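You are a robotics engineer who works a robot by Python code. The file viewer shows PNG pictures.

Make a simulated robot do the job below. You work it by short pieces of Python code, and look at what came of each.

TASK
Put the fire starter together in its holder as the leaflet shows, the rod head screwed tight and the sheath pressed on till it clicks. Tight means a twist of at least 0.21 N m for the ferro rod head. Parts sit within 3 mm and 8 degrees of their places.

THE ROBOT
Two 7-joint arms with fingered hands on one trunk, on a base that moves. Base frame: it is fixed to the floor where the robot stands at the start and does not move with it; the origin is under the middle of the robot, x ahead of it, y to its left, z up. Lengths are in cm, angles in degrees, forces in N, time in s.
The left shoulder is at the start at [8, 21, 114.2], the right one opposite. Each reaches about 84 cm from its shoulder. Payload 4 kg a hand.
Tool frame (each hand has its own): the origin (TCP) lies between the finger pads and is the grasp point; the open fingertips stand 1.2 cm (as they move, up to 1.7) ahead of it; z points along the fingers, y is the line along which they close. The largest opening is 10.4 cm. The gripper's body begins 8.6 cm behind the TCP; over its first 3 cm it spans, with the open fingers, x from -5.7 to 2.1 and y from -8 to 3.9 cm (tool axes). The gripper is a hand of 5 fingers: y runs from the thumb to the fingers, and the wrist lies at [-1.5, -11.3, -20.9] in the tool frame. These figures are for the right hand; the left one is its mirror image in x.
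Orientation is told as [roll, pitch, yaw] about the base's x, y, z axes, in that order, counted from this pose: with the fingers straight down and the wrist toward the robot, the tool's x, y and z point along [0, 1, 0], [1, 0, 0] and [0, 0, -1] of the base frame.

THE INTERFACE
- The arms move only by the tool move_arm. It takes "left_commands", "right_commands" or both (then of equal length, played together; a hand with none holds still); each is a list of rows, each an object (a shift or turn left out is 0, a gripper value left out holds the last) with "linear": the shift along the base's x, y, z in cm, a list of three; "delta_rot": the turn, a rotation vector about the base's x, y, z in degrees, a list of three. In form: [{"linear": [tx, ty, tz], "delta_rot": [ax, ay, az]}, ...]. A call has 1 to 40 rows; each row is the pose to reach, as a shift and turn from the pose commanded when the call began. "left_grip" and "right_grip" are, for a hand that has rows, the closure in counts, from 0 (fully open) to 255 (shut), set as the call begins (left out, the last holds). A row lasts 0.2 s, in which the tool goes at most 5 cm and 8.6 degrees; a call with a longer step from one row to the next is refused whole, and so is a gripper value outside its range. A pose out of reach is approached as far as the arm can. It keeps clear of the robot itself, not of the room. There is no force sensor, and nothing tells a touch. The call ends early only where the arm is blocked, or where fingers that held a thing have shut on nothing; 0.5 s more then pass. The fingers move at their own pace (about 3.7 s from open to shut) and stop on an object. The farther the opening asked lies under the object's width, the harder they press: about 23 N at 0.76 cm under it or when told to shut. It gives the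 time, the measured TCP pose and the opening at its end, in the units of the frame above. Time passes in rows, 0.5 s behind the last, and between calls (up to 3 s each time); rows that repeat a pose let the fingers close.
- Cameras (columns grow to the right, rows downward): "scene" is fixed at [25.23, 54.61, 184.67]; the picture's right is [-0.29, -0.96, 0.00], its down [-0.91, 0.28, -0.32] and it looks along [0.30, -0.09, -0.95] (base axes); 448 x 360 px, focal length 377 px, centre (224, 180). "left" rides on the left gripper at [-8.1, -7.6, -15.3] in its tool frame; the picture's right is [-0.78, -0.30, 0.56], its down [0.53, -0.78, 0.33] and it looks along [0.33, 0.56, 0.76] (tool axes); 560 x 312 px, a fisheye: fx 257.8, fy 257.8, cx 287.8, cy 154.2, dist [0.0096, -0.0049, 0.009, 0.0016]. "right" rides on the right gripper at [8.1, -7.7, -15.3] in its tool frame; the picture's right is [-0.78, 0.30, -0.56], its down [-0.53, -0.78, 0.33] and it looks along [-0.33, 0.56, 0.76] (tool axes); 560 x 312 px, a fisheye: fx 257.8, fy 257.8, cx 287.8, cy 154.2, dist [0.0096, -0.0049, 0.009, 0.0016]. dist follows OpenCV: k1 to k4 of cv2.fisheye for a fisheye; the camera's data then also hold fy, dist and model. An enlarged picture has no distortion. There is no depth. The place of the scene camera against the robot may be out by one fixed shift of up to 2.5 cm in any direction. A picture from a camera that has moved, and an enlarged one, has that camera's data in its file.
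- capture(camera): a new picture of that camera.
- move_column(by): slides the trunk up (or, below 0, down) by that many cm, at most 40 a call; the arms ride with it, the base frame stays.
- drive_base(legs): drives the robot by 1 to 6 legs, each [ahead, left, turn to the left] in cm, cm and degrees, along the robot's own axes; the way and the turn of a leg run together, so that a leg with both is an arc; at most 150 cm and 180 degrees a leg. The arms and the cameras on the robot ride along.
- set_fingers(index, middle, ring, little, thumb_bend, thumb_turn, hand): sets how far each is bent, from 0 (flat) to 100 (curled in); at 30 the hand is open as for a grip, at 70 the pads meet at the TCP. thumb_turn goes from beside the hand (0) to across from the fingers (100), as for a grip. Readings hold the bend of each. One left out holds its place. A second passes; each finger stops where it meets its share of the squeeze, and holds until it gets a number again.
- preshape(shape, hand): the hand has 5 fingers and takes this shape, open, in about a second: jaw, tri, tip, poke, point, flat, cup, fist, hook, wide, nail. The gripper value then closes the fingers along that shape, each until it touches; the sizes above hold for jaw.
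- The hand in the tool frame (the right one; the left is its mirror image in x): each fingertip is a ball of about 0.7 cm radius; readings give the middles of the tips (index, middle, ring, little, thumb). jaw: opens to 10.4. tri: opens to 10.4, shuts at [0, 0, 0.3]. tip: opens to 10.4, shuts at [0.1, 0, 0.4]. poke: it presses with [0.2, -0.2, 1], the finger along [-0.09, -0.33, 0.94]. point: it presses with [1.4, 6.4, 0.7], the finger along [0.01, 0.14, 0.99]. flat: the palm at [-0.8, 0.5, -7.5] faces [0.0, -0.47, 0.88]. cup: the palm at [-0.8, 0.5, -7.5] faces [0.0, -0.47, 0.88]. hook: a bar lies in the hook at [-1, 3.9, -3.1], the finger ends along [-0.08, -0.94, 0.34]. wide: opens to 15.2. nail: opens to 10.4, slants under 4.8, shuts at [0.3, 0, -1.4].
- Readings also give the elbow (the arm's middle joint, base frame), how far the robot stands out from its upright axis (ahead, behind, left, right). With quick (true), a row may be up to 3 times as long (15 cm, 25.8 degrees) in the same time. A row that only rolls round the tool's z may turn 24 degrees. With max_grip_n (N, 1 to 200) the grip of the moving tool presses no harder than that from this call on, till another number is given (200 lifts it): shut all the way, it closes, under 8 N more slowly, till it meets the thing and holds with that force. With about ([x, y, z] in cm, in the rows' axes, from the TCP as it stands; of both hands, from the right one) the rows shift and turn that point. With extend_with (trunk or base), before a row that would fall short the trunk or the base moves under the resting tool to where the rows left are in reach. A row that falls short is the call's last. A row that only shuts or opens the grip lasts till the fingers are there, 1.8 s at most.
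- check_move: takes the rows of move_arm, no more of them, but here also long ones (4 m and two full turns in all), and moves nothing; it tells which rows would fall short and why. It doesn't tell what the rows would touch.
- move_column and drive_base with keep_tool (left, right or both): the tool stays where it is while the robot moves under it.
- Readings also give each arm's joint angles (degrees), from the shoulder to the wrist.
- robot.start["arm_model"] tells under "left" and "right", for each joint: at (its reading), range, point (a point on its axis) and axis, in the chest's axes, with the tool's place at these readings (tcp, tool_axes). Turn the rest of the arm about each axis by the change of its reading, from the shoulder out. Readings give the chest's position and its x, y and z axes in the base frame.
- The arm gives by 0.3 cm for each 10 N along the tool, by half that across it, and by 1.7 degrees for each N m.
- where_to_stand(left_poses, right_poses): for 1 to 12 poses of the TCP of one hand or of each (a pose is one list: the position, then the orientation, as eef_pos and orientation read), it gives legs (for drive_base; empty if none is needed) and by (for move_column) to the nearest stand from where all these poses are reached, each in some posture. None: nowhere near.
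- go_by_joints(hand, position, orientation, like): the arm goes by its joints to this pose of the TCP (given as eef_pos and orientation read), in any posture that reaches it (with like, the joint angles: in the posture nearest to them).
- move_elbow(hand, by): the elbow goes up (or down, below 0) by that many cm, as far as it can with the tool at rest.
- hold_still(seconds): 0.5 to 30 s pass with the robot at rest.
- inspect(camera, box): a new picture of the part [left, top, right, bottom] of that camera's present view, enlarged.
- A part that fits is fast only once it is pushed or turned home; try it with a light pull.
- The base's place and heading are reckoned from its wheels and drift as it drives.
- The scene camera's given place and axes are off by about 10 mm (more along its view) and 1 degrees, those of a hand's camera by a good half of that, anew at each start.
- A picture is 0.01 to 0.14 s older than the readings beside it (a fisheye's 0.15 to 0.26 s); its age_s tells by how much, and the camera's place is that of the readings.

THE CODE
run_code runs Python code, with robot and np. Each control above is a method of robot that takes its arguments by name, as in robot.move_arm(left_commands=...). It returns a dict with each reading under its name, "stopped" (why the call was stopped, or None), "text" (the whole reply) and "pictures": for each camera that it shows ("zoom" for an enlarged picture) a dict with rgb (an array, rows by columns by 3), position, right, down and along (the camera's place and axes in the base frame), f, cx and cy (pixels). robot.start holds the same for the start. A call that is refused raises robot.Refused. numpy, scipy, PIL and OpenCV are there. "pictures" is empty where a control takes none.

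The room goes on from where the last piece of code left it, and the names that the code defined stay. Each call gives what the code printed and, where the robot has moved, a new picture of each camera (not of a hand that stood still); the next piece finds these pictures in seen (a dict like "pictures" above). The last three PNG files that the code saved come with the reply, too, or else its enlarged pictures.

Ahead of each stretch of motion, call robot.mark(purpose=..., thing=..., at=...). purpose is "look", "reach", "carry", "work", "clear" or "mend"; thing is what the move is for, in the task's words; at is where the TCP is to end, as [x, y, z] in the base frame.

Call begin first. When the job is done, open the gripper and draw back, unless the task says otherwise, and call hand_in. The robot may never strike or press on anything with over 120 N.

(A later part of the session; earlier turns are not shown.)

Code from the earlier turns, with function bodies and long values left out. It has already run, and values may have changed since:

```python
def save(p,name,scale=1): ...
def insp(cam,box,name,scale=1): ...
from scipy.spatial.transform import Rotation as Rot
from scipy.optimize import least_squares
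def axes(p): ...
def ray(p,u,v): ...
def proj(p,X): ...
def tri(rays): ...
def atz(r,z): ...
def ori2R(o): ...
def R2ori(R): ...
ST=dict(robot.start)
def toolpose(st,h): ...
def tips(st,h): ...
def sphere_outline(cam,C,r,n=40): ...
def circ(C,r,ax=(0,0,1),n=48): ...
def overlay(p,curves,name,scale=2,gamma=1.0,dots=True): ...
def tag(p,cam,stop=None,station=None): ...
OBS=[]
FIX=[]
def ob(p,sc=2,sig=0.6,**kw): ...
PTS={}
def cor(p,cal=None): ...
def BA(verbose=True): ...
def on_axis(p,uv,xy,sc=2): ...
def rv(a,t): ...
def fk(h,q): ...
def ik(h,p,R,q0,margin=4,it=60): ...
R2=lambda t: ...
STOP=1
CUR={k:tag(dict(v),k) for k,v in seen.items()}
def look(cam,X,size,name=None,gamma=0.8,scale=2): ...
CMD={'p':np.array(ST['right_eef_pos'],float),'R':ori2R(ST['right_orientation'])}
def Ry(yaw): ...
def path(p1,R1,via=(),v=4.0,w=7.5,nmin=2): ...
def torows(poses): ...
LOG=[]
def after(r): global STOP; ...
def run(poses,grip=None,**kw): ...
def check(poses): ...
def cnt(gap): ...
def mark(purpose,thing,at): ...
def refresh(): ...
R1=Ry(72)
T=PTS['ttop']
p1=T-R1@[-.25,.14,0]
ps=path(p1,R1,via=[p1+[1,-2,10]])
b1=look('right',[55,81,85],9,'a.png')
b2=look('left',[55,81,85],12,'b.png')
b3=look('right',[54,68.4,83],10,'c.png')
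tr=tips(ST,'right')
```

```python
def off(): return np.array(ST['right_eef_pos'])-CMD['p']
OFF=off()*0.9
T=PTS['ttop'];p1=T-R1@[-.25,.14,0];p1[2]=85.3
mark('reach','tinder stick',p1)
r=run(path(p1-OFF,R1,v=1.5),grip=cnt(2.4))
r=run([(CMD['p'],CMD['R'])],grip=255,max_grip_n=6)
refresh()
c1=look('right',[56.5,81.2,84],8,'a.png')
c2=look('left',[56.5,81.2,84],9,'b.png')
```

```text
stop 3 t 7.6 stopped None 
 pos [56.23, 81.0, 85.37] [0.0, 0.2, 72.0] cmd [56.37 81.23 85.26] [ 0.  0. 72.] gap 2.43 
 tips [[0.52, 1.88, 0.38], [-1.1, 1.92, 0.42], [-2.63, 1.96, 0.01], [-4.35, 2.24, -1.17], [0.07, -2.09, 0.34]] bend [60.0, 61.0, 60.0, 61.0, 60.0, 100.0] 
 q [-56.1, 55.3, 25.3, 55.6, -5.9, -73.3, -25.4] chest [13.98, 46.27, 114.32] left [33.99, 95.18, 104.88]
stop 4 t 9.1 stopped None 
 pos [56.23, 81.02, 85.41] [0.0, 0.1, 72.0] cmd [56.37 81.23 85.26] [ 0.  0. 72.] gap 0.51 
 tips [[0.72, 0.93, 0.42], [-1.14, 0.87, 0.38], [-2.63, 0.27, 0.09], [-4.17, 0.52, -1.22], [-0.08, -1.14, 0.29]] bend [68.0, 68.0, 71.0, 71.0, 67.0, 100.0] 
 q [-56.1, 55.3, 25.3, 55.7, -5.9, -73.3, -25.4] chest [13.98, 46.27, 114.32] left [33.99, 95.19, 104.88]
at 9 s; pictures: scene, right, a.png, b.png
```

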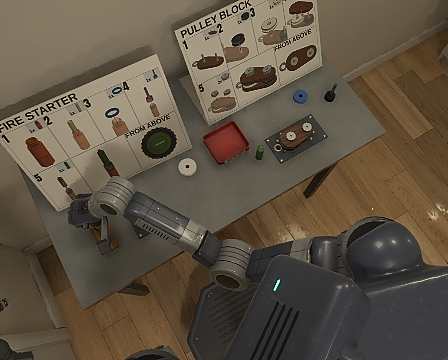

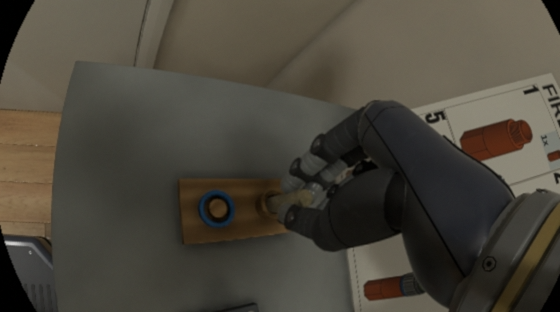

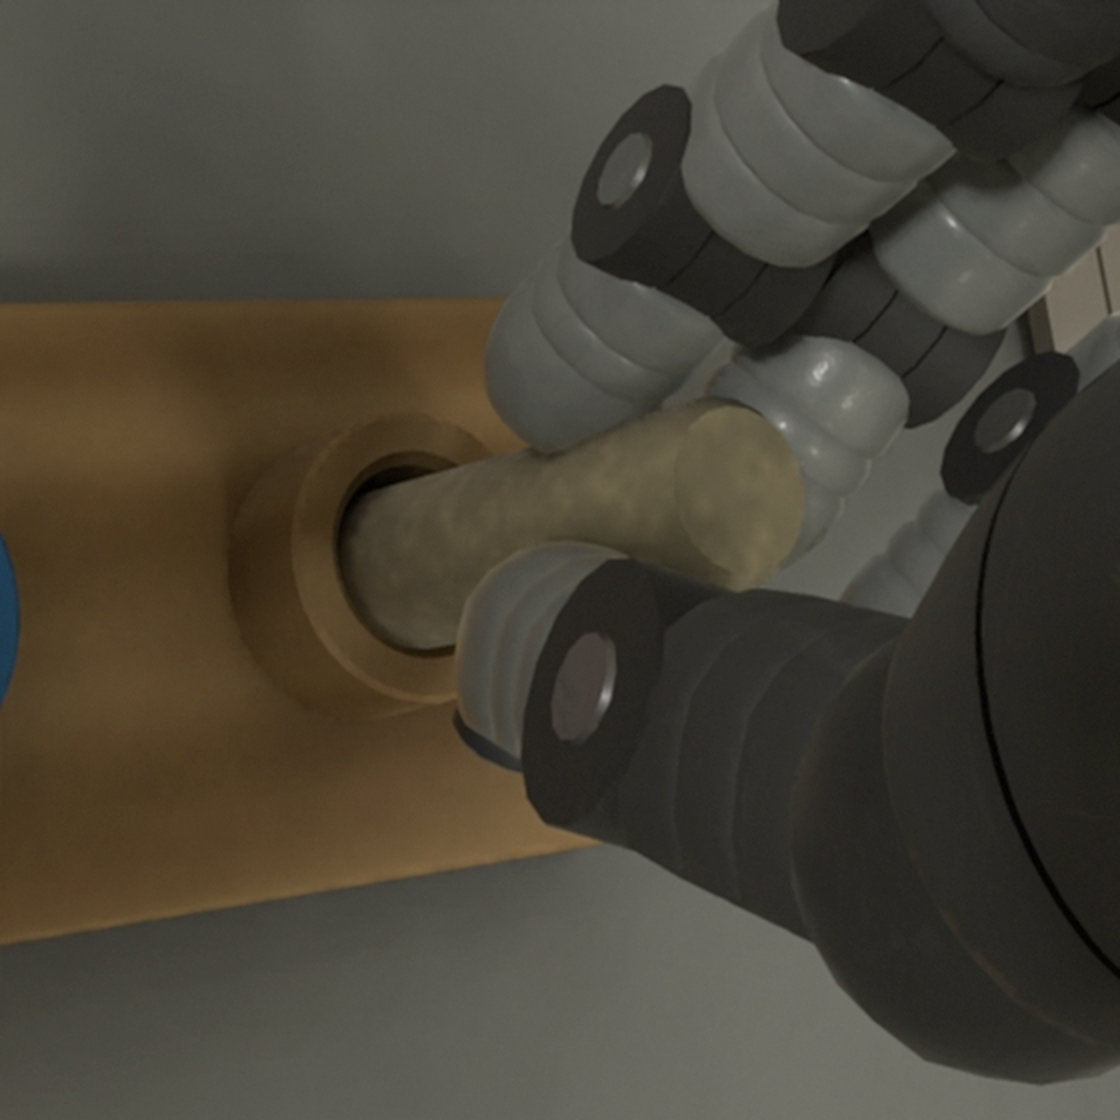

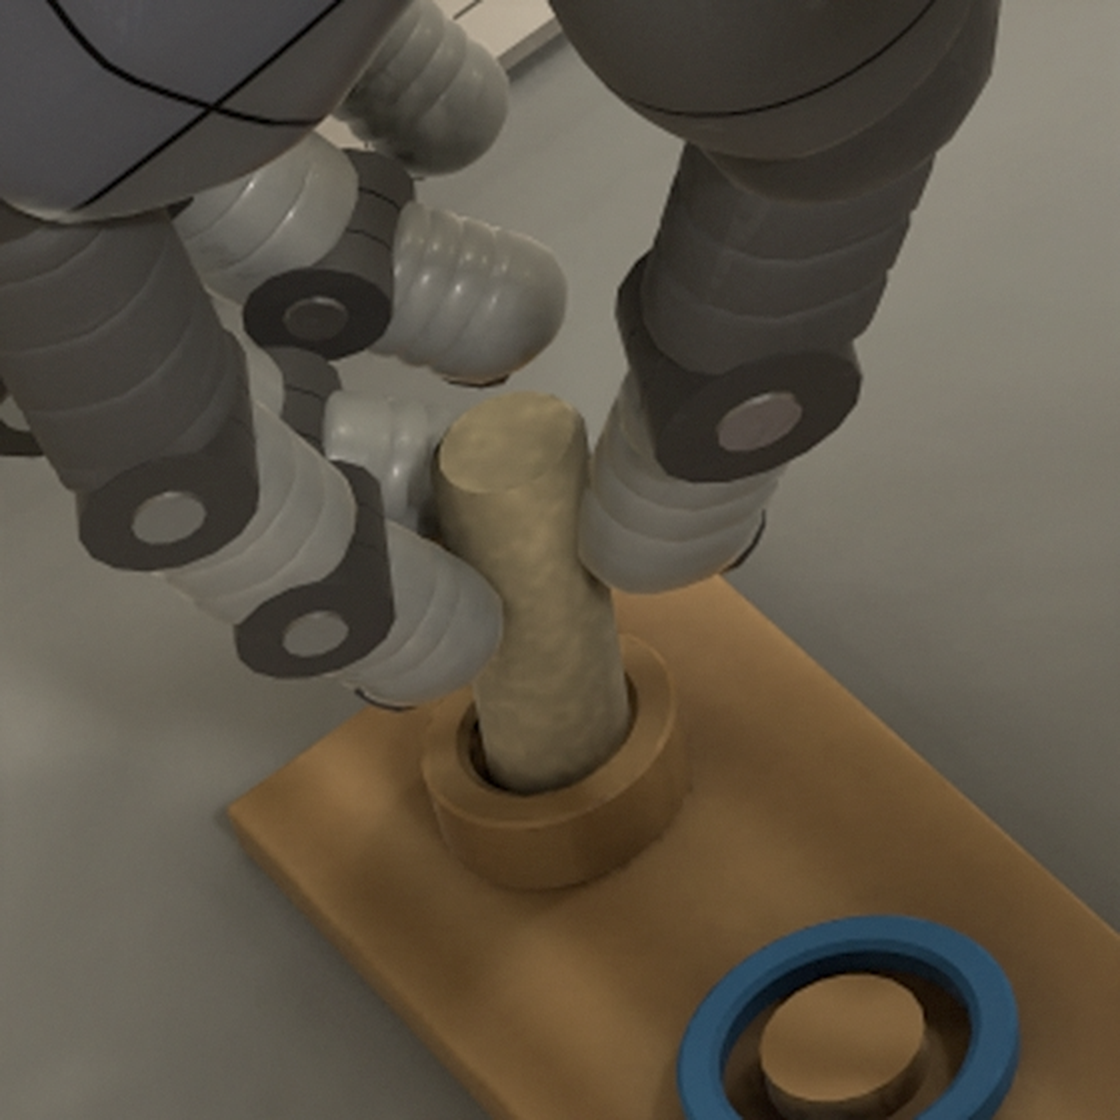

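```python
B=PTS['btop'];OFF=off()
p1=B-R1@[-.22,0.0,0];p1[2]=93.4
p0=CMD['p'].copy()
ps=path(p1-OFF,R1,via=[p0+[0,0,5],p0+[0,0,9],p0+[0,0,11],p1+[0,0,2.5]],v=3)
ps=[(p0+[0,0,.5],R1)]+ps
print(np.array([p for p,_ in ps]))
mark('carry','tinder stick',p1)
r=run(ps)
refresh()
d1=look('right',B+[0,0,3],8,'a.png')
d2=look('left',B+[0,0,2],9,'b.png')
d3=look('scene',B+[0,0,2],12,'c.png')
```

```text
[[56.37 81.23 85.76]
 [56.37 81.23 86.14]
 [56.37 81.22 87.9 ]
 [56.34 81.06 90.52]
 [56.16 80.2  92.98]
 [55.76 78.15 94.52]
 [55.26 75.64 95.1 ]
 [54.76 73.06 95.13]
 [54.27 70.51 94.71]
 [53.98 68.94 94.  ]
 [53.93 68.55 93.25]]
stop 5 t 11.7 stopped None 
 pos [53.83, 68.23, 93.32] [0.0, 0.1, 72.0] cmd [53.93 68.55 93.25] [ 0.  0. 72.] gap 0.6 
 tips [[0.72, 0.93, 0.42], [-1.09, 0.76, 0.34], [-2.64, 0.3, 0.0], [-4.17, 0.52, -1.22], [-0.08, -1.14, 0.29]] bend [69.0, 69.0, 71.0, 71.0, 66.0, 100.0] 
 q [-57.4, 48.3, 28.9, 91.8, -4.1, -102.3, -31.3] chest [14.16, 46.34, 114.07] left [33.99, 95.2, 104.88]
at 12 s; pictures: scene, right, a.png, b.png, c.png
```

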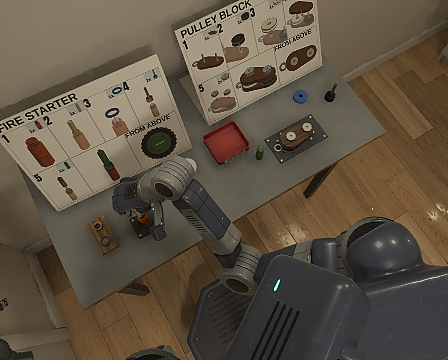

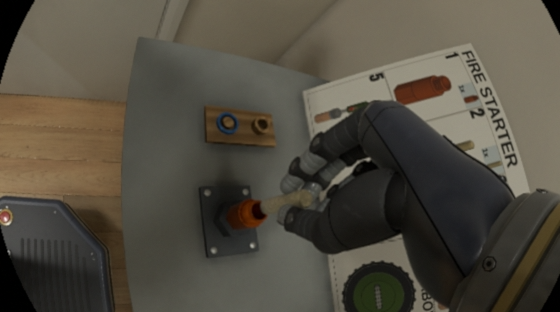

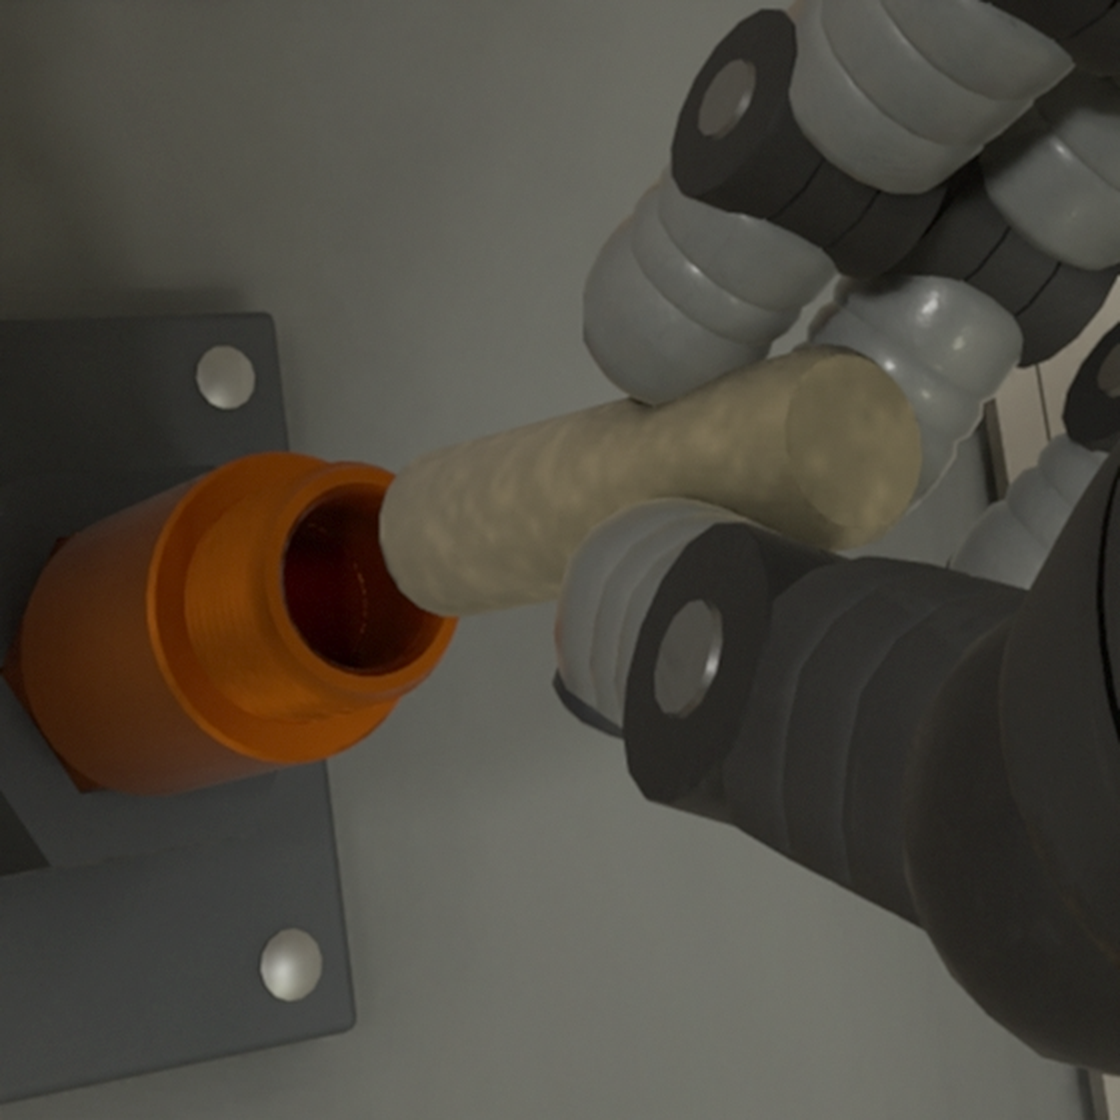

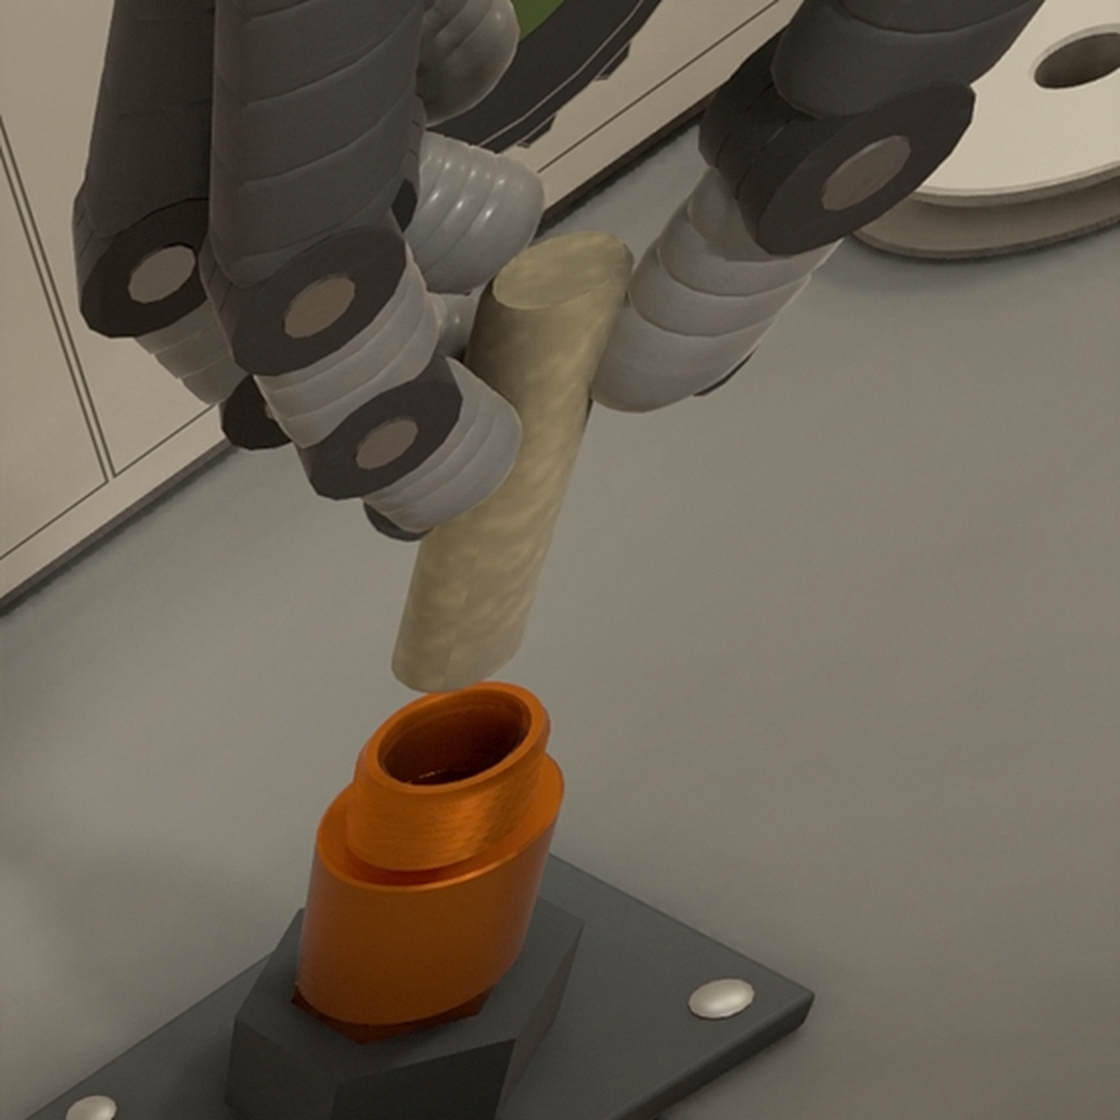

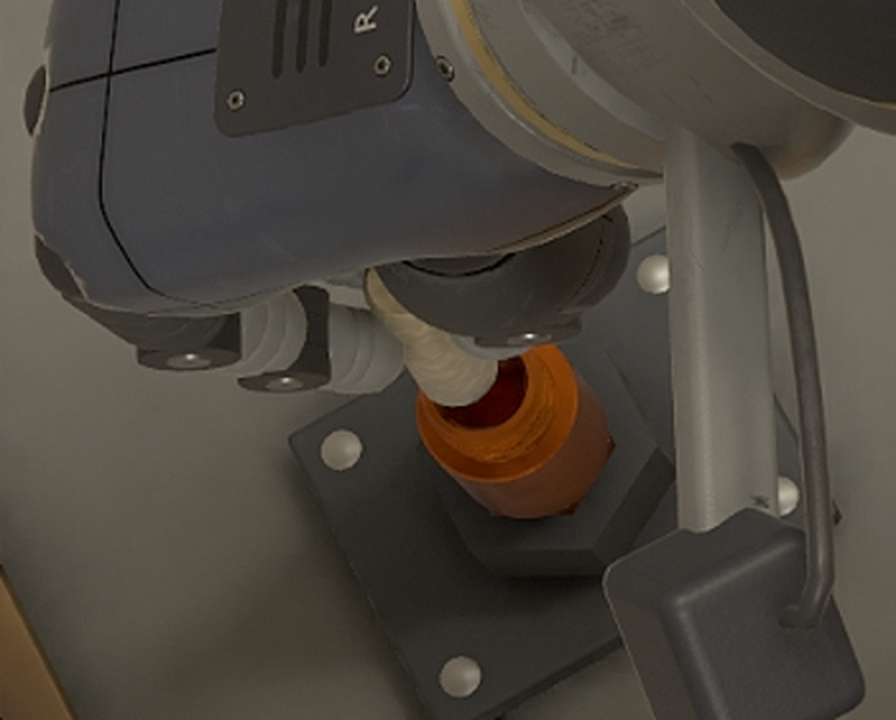

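```python
ob(d1,sig=1,hA=(226,377),hD=(291,964));ob(d2,sig=1,hC=(721,999),hA=(91,1114))
ob(d1,sig=2,btop=(362,578));ob(d2,sig=1.5,btop=(455,737))
BA(['btop','peg','wA'])
def fitcyl(items,x0,tilt=True,free={},ax0=(0,0)):
    # items: (pic, h or None(side), r, pts(2x px)); h,r may be names in free
    fn=list(free);E=[]
    for p,h,r,uv in items:
        c=cor(p);E.append((c,h,r,np.array(uv,float)/2,[ray(c,u/2,v/2) for u,v in uv]))
    def res(x):
        C=x[:3];ax=np.array([x[3],x[4],1.]);ax/=np.linalg.norm(ax);F=dict(zip(fn,x[5:]));o=[]
        for c,h,r,uv,rs in E:
            r=F.get(r,r);h=F.get(h,h)
            if h is None:
                for oo,d in rs:
                    n=np.cross(d,ax);o.append(abs(n@(C-oo))/np.linalg.norm(n)-r)
            else:
                q=proj(c,circ(C+h*ax,r,ax,n=120));sc=np.linalg.norm(C-c['position'])/c['f']*((C-c['position'])@c['along']/np.linalg.norm(C-c['position']))**1.5
                for w in uv:
                    i=np.argmin(np.linalg.norm((q[1:]+q[:-1])/2-w,axis=1));t=q[i+1]-q[i];t/=np.linalg.norm(t)
                    o.append((t[0]*(w-q[i])[1]-t[1]*(w-q[i])[0])*sc)
        return np.r_[o,(x[3:5]-ax0)*(0.01 if tilt else 100),(x[:3]-x0)*0.002]
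    s=least_squares(res,np.r_[x0,ax0,[free[k] for k in fn]],diff_step=None)
    sd=np.sqrt(np.diag(np.linalg.inv(s.jac.T@s.jac)))*0.02
    ax=np.array([s.x[3],s.x[4],1.]);ax/=np.linalg.norm(ax)
    print('C',s.x[:3],'+-',sd[:3],'tilt deg',np.degrees(s.x[3:5]),'+-',np.degrees(sd[3:5]),dict(zip(fn,s.x[5:].round(3).tolist())),'rms',np.sqrt(np.mean(s.fun**2)).round(3))
    return s.x[:3],ax
B=PTS['btop']
Bn,_=fitcyl([(d1,0,'ri',[(283,570),(298,520),(350,484),(300,632),(340,667),(375,674),(420,657),(440,625)]),
 (d1,'h','ro',[(147,610),(175,510),(270,452),(190,715),(290,765),(370,730)]),
 (d2,0,'ri',[(379,757),(400,718),(450,693),(490,690),(531,717),(505,758),(460,780),(420,786)]),
 (d2,'h','ro',[(316,845),(340,878),(390,888),(470,873),(540,830),(564,785)])],B,tilt=False,free={'ri':.8,'ro':1.35,'h':-1.45})
Tb,ax=fitcyl([(d1,0,'r',[(379,530),(387,490),(390,573),(415,603),(450,616)]),
 (d1,None,'r',[(450,447),(520,426),(600,404),(500,610),(550,600),(740,367)]),
 (d1,'L','rt',[(787,425),(800,378),(840,354),(890,380),(921,455),(905,512),(870,528),(815,500)]),
 (d2,0,'r',[(392,668),(405,685),(440,692),(480,684),(510,662)]),
 (d2,None,'r',[(402,615),(416,555),(535,590),(560,505),(582,432),(475,325)]),
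 (d2,'L','rt',[(494,288),(520,255),(585,232),(628,250),(600,287),(535,308)]),
 (d3,0,'r',[(440,401),(462,406),(485,396),(497,372)]),(d3,None,'r',[(415,377)])],B+[0,0,.8],free={'r':.63,'rt':.58,'L':5.4})
print(Tb-Bn,ax)
```

```text
cost 49.4 n 187
('cam', 'scene') [-0.08 -0.3   1.61  0.4  -0.03  0.02] +- [0.25 0.33 0.18 0.18 0.13 0.15]
('cam', 'left') [ 0.51  0.51 -0.83  0.13  0.14 -0.19] +- [0.09 0.09 0.11 0.14 0.11 0.13]
('station', 0) [-0.22 -0.32 -0.48] +- [0.19 0.17 0.12]
('cam', 'right') [-0.53  0.12  0.62 -0.26  0.29  0.17] +- [0.05 0.06 0.09 0.14 0.11 0.12]
btop [53.96 68.27 87.69] +- [0.06 0.04 0.11]
peg [51.9  80.12 81.25] +- [0.07 0.04 0.12]
wA [58.29 84.2  80.54] +- [0.09 0.05 0.12]
C [53.96 68.28 87.72] +- [0.01 0.01 0.02] tilt deg [0. 0.] +- [0.01 0.01] {'ri': 0.808, 'ro': 1.367, 'h': -1.43} rms 0.015
C [54.11 68.51 88.49] +- [0.01 0.01 0.02] tilt deg [-1.13 -3.85] +- [0.16 0.09] {'r': 0.642, 'rt': 0.57, 'L': 6.051} rms 0.097
[0.15 0.23 0.77] [-0.02 -0.07  1.  ]
at 12 s; pictures: none, as the robot has not moved
```

```python
print(tri([ray(cor(d1),854/2,441/2),ray(cor(d2),561/2,270/2)]))
it=[(d1,0,'r',[(379,530),(387,490),(390,573),(415,603),(450,616)]),
 (d1,None,'r',[(450,447),(520,426),(600,404),(500,610),(550,600),(740,367)]),
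 (d2,0,'r',[(392,668),(405,685),(440,692),(480,684),(510,662)]),
 (d2,None,'r',[(402,615),(416,555),(535,590),(560,505),(582,432),(475,325)]),
 (d3,0,'r',[(440,401),(462,406),(485,396),(497,372)]),(d3,None,'r',[(415,377)])]
Tb,ax=fitcyl(it,Tb,free={'r':.64},ax0=(-.01,-.05))
print(Tb-Bn,ax,Tb+5.5*ax)
for p,n in ((d1,'a.png'),(d2,'b.png'),(d3,'c.png')):
    overlay(cor(p),[circ(Tb,.64,ax),circ(Tb+5.5*ax,.58,ax),circ(Bn,.8)],n,gamma=.8)
```

```text
(array([54.  , 68.1 , 94.53]), [0.1, 0.1])
C [54.1  68.5  88.49] +- [0.01 0.01 0.02] tilt deg [-0.39 -3.31] +- [0.31 0.2 ] {'r': 0.638} rms 0.101
[0.14 0.22 0.77] [-0.01 -0.06  1.  ] [54.06 68.18 93.98]
at 12 s; pictures: a.png, b.png, c.png
```

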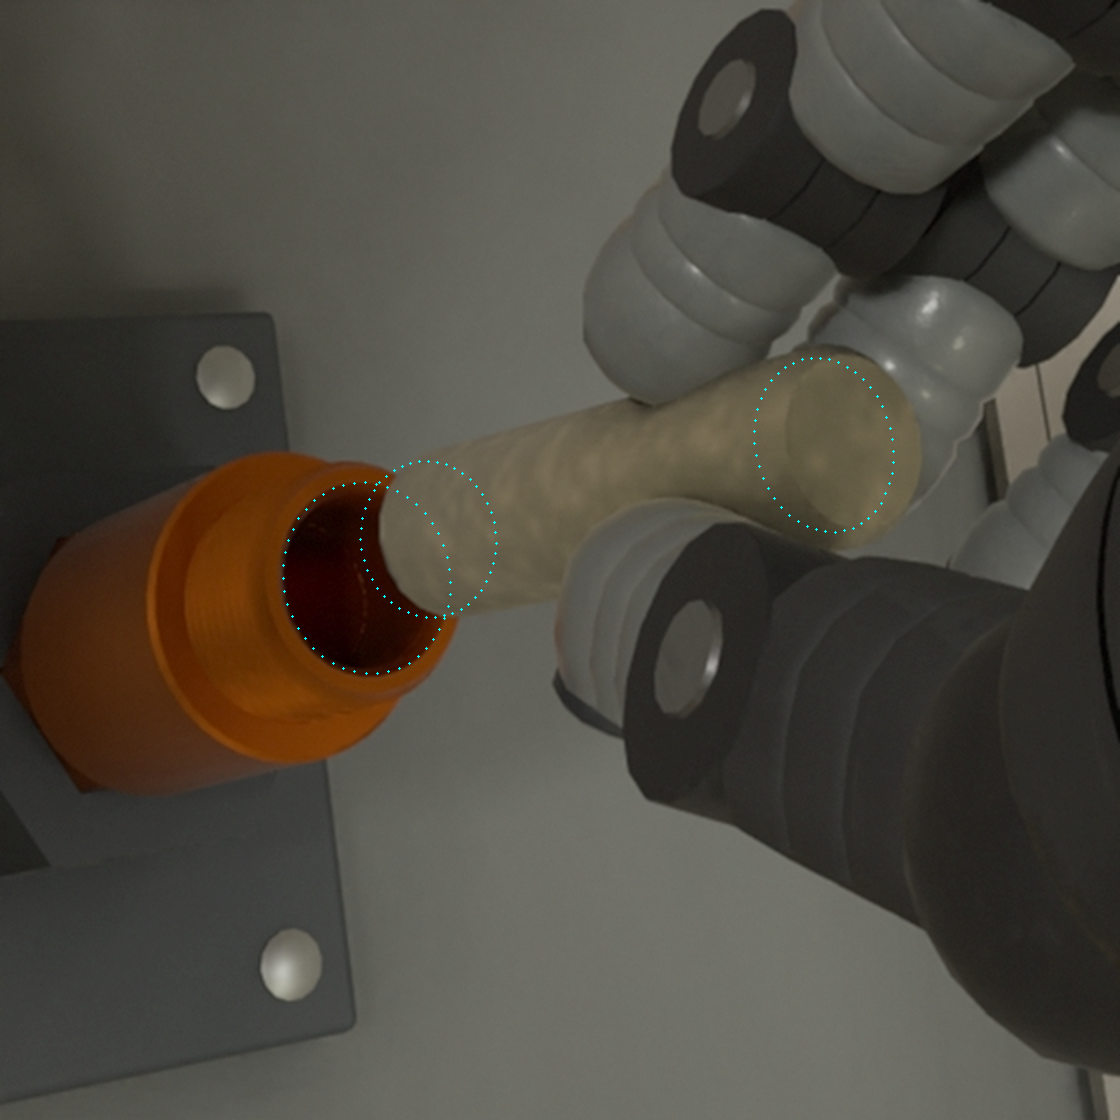

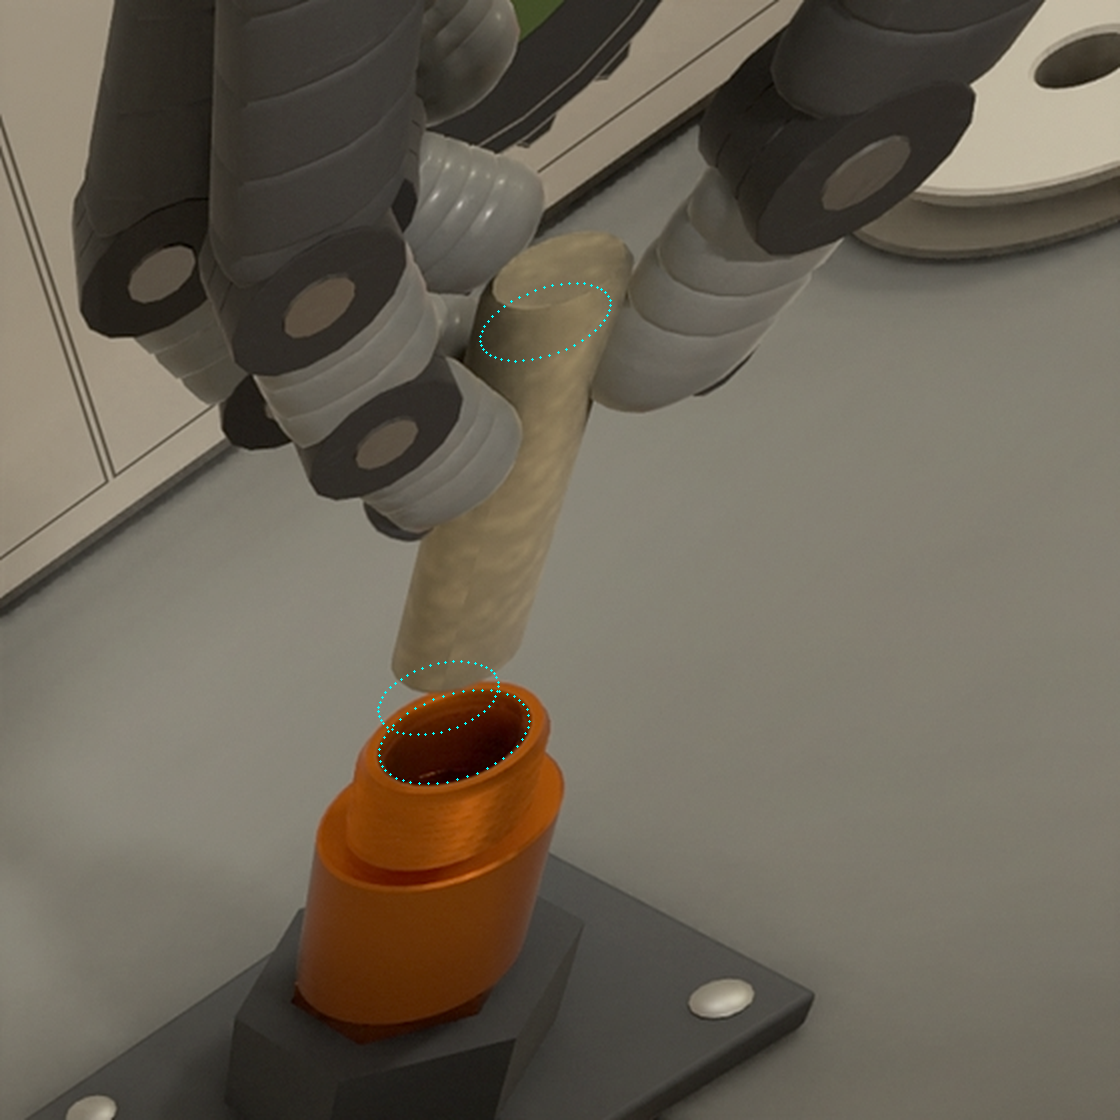

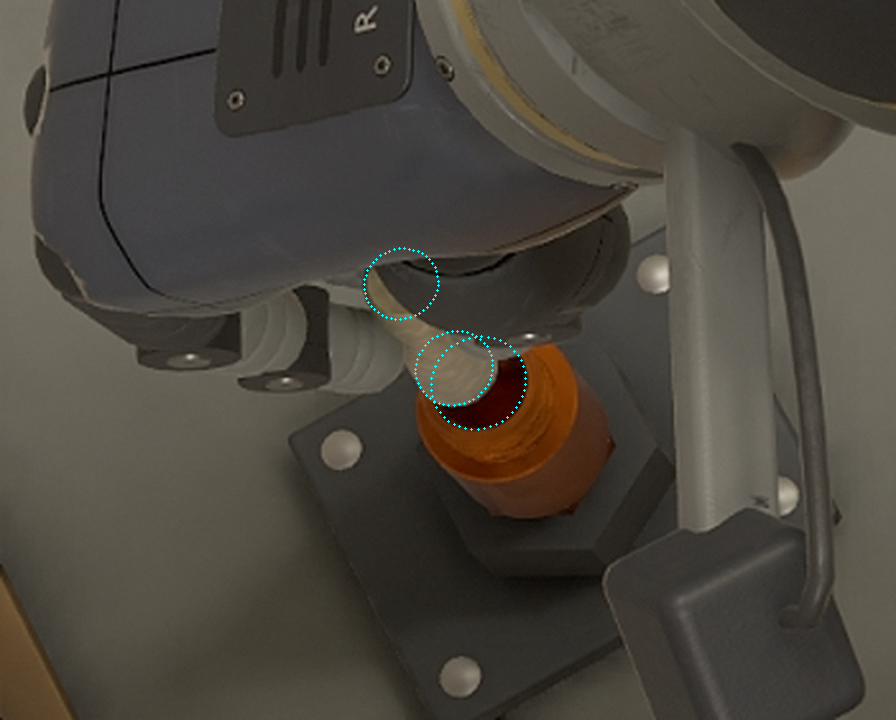

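```python
it+=[(d1,'L','rt',[(787,425),(800,378),(840,354),(890,380),(921,455),(905,512),(870,528),(815,500)]),(d2,'L','rt',[(494,288),(520,255),(585,232),(628,250),(600,287),(535,308)])]
Tb,ax=fitcyl(it,Tb+[0,0,.6],free={'r':.64,'rt':.57,'L':5.5},ax0=(-.01,-.05))
print(Tb-Bn,ax,Tb+5.5*ax)
overlay(cor(d2),[circ(Tb,.64,ax),circ(Tb+5.5*ax,.58,ax),circ(Bn,.8)],'a.png',gamma=.8)
```

```text
C [53.97 68.41 89.22] +- [0.01 0.01 0.02] tilt deg [ 0.42 -3.29] +- [0.19 0.11] {'r': 0.682, 'rt': 0.575, 'L': 5.302} rms 0.062
[0.01 0.13 1.49] [ 0.01 -0.06  1.  ] [54.01 68.1  94.71]
at 12 s; pictures: a.png
```

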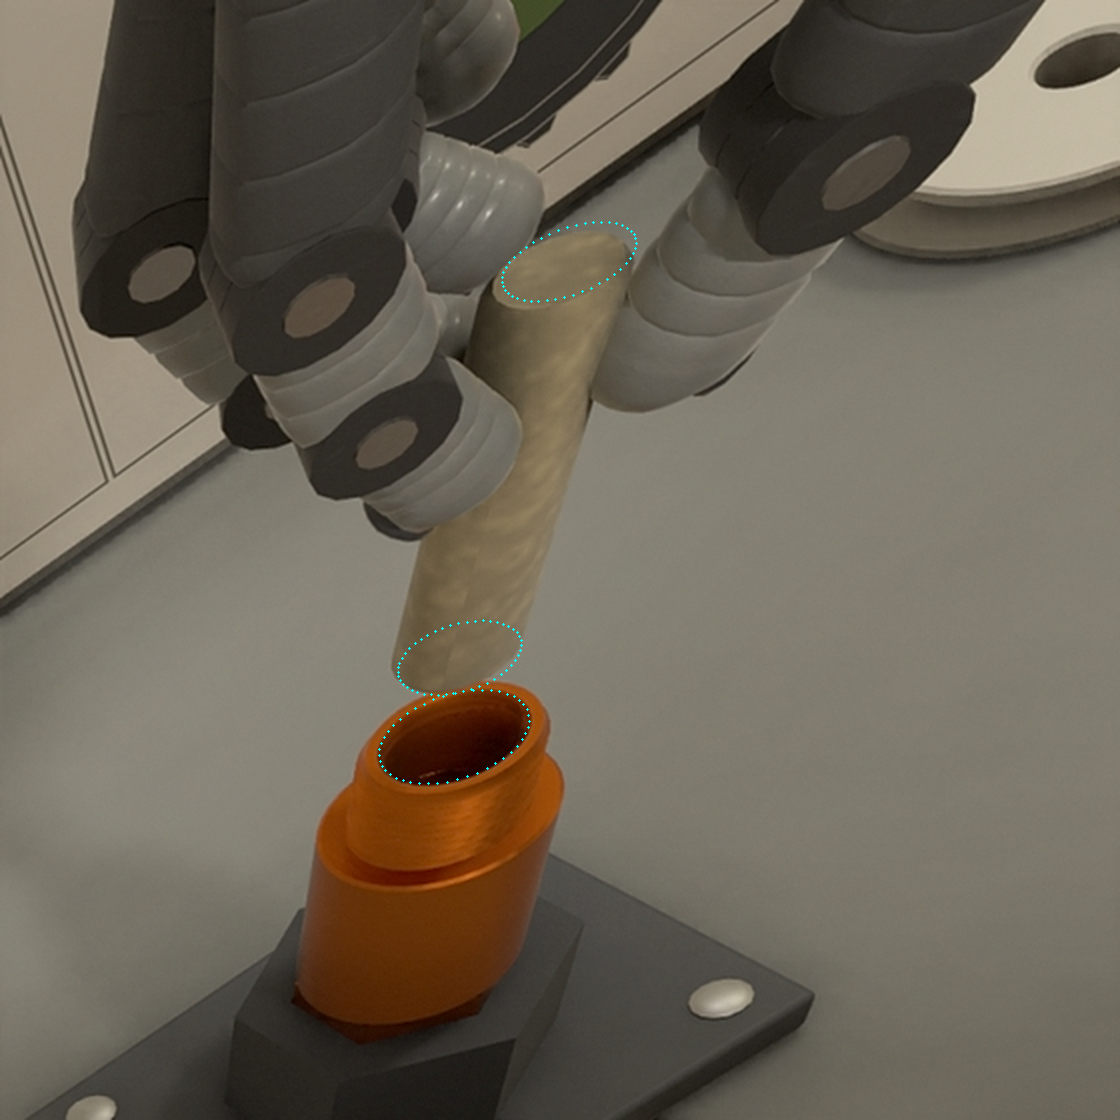

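```python
def refresh():
    global STOP
    STOP+=1
    for c in ('left','right'):
        r=robot.capture(camera=c);CUR[c]=tag(dict(r['pictures'][c]),c)
    ST.update({k:v for k,v in r.items() if k!='pictures'});return r
r=refresh();print(r['text'],r.keys())
e1=look('right',B+[0,0,3],8,'a.png')
e2=look('left',B+[0,0,2],9,'b.png')
e3=look('scene',B+[0,0,2],12,'c.png')
for a,b in ((d1,e1),(d2,e2),(d3,e3)): print(a['position'],b['position'],a['age_s'],b['age_s'],a['f'],b['f'],a['cx'],b['cx'],a['cy'],b['cy'])
```

```text
taken dict_keys(['stopped', 'text', 'taken', 'pictures'])
[ 43.63  63.31 108.7 ] [ 43.63  63.31 108.7 ] 0.201 0.201 1327.0 1336.3 332.4 338.3 -9.3 -8.4
[ 28.34  85.53 120.21] [ 28.34  85.53 120.21] 0.255 0.255 1034.1 1034.1 -748.9 -748.9 989.8 989.8
[ 25.22  54.62 184.67] [ 25.22  54.62 184.67] 0.077 0.077 2887.8 2887.8 871.2 871.2 -84.3 -84.3
at 12 s; pictures: a.png, b.png, c.png
```

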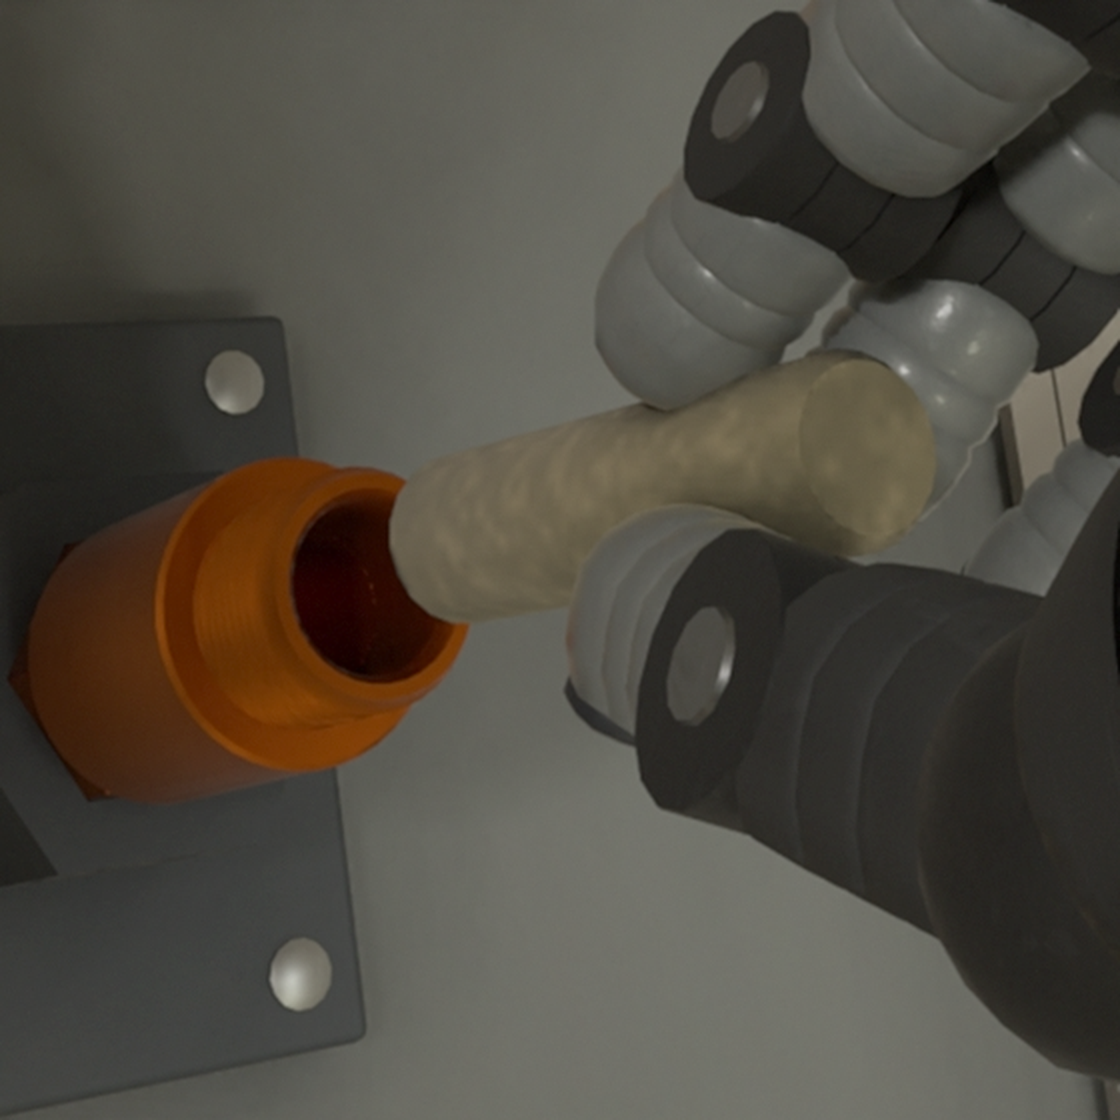

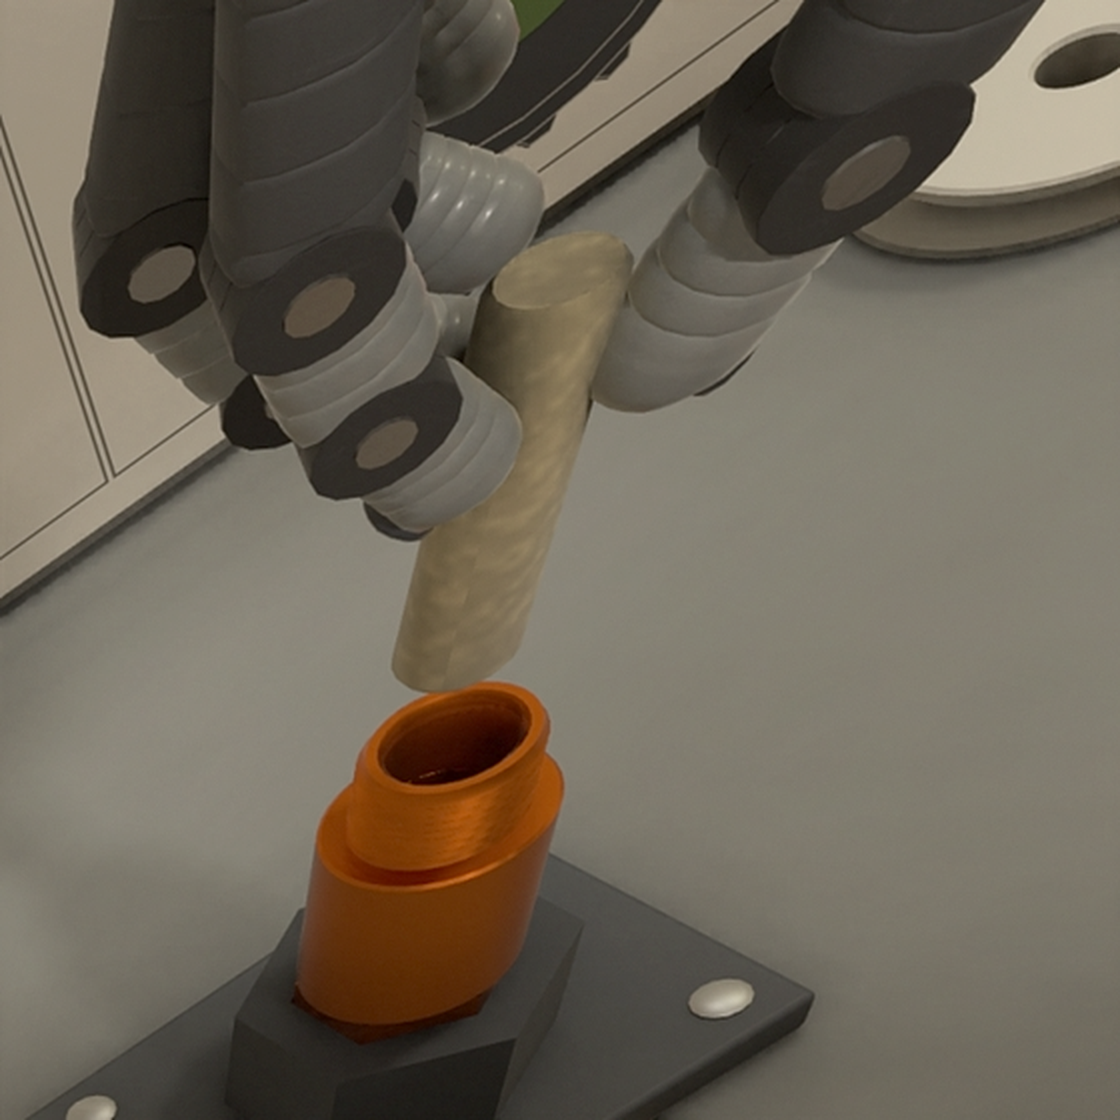

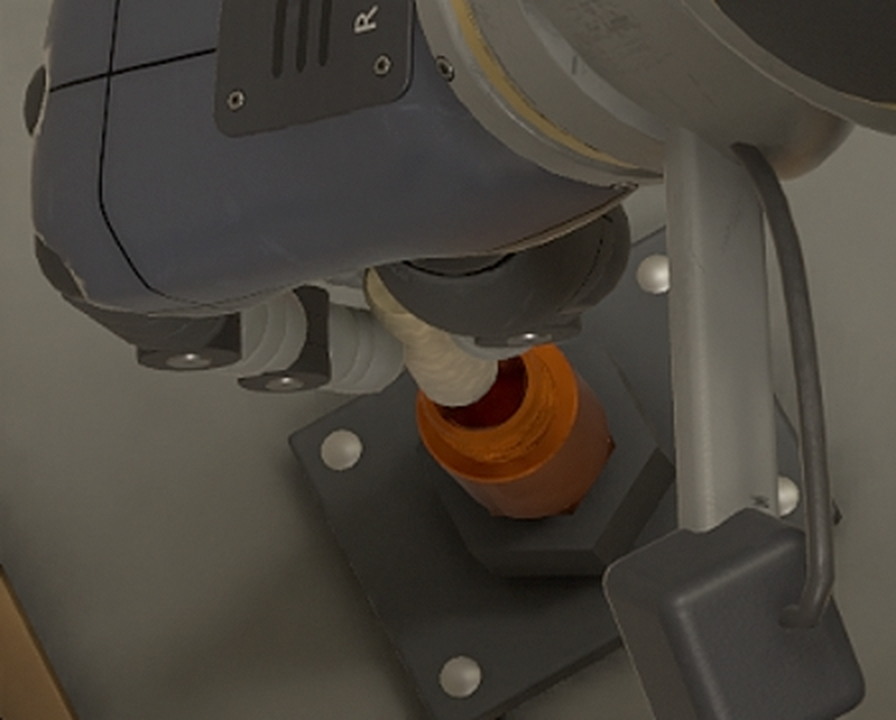

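```python
OBS[:]=[o for o in OBS if o[0] is not d1 and o[0] is not d2]
def settle():
    r=robot.hold_still(seconds=0.5);after(r);refresh()
settle()
e1=look('right',B+[0,0,3],8,'a.png')
e2=look('left',B+[0,0,2],9,'b.png')
e3=look('scene',B+[0,0,2],12,'c.png')
for a,b in ((d1,e1),(d2,e2),(d3,e3)): print(a['position'],b['position'],a['age_s'],b['age_s'],a['f'],b['f'],a['cx'],b['cx'],a['cy'],b['cy'])
```

```text
stop 7 t 12.2 stopped None 
 pos [53.83, 68.2, 93.31] [0.0, 0.2, 72.0] cmd [53.93 68.55 93.25] [ 0.  0. 72.] gap 0.6 
 tips [[0.72, 0.93, 0.42], [-1.09, 0.76, 0.34], [-2.64, 0.32, 0.11], [-4.17, 0.52, -1.22], [-0.08, -1.14, 0.29]] bend [69.0, 69.0, 71.0, 71.0, 66.0, 100.0] 
 q [-57.4, 48.3, 28.9, 91.8, -4.2, -102.3, -31.3] chest [14.16, 46.34, 114.07] left [33.99, 95.18, 104.88]
[ 43.63  63.31 108.7 ] [ 43.64  63.3  108.7 ] 0.201 0.214 1327.0 1328.5 332.4 338.0 -9.3 -4.1
[ 28.34  85.53 120.21] [ 28.33  85.51 120.2 ] 0.255 0.234 1034.1 1034.1 -748.9 -748.9 989.8 989.8
[ 25.22  54.62 184.67] [ 25.22  54.62 184.67] 0.077 0.056 2887.8 2887.8 871.2 871.2 -84.3 -84.3
at 12 s; pictures: scene, a.png, b.png, c.png
```

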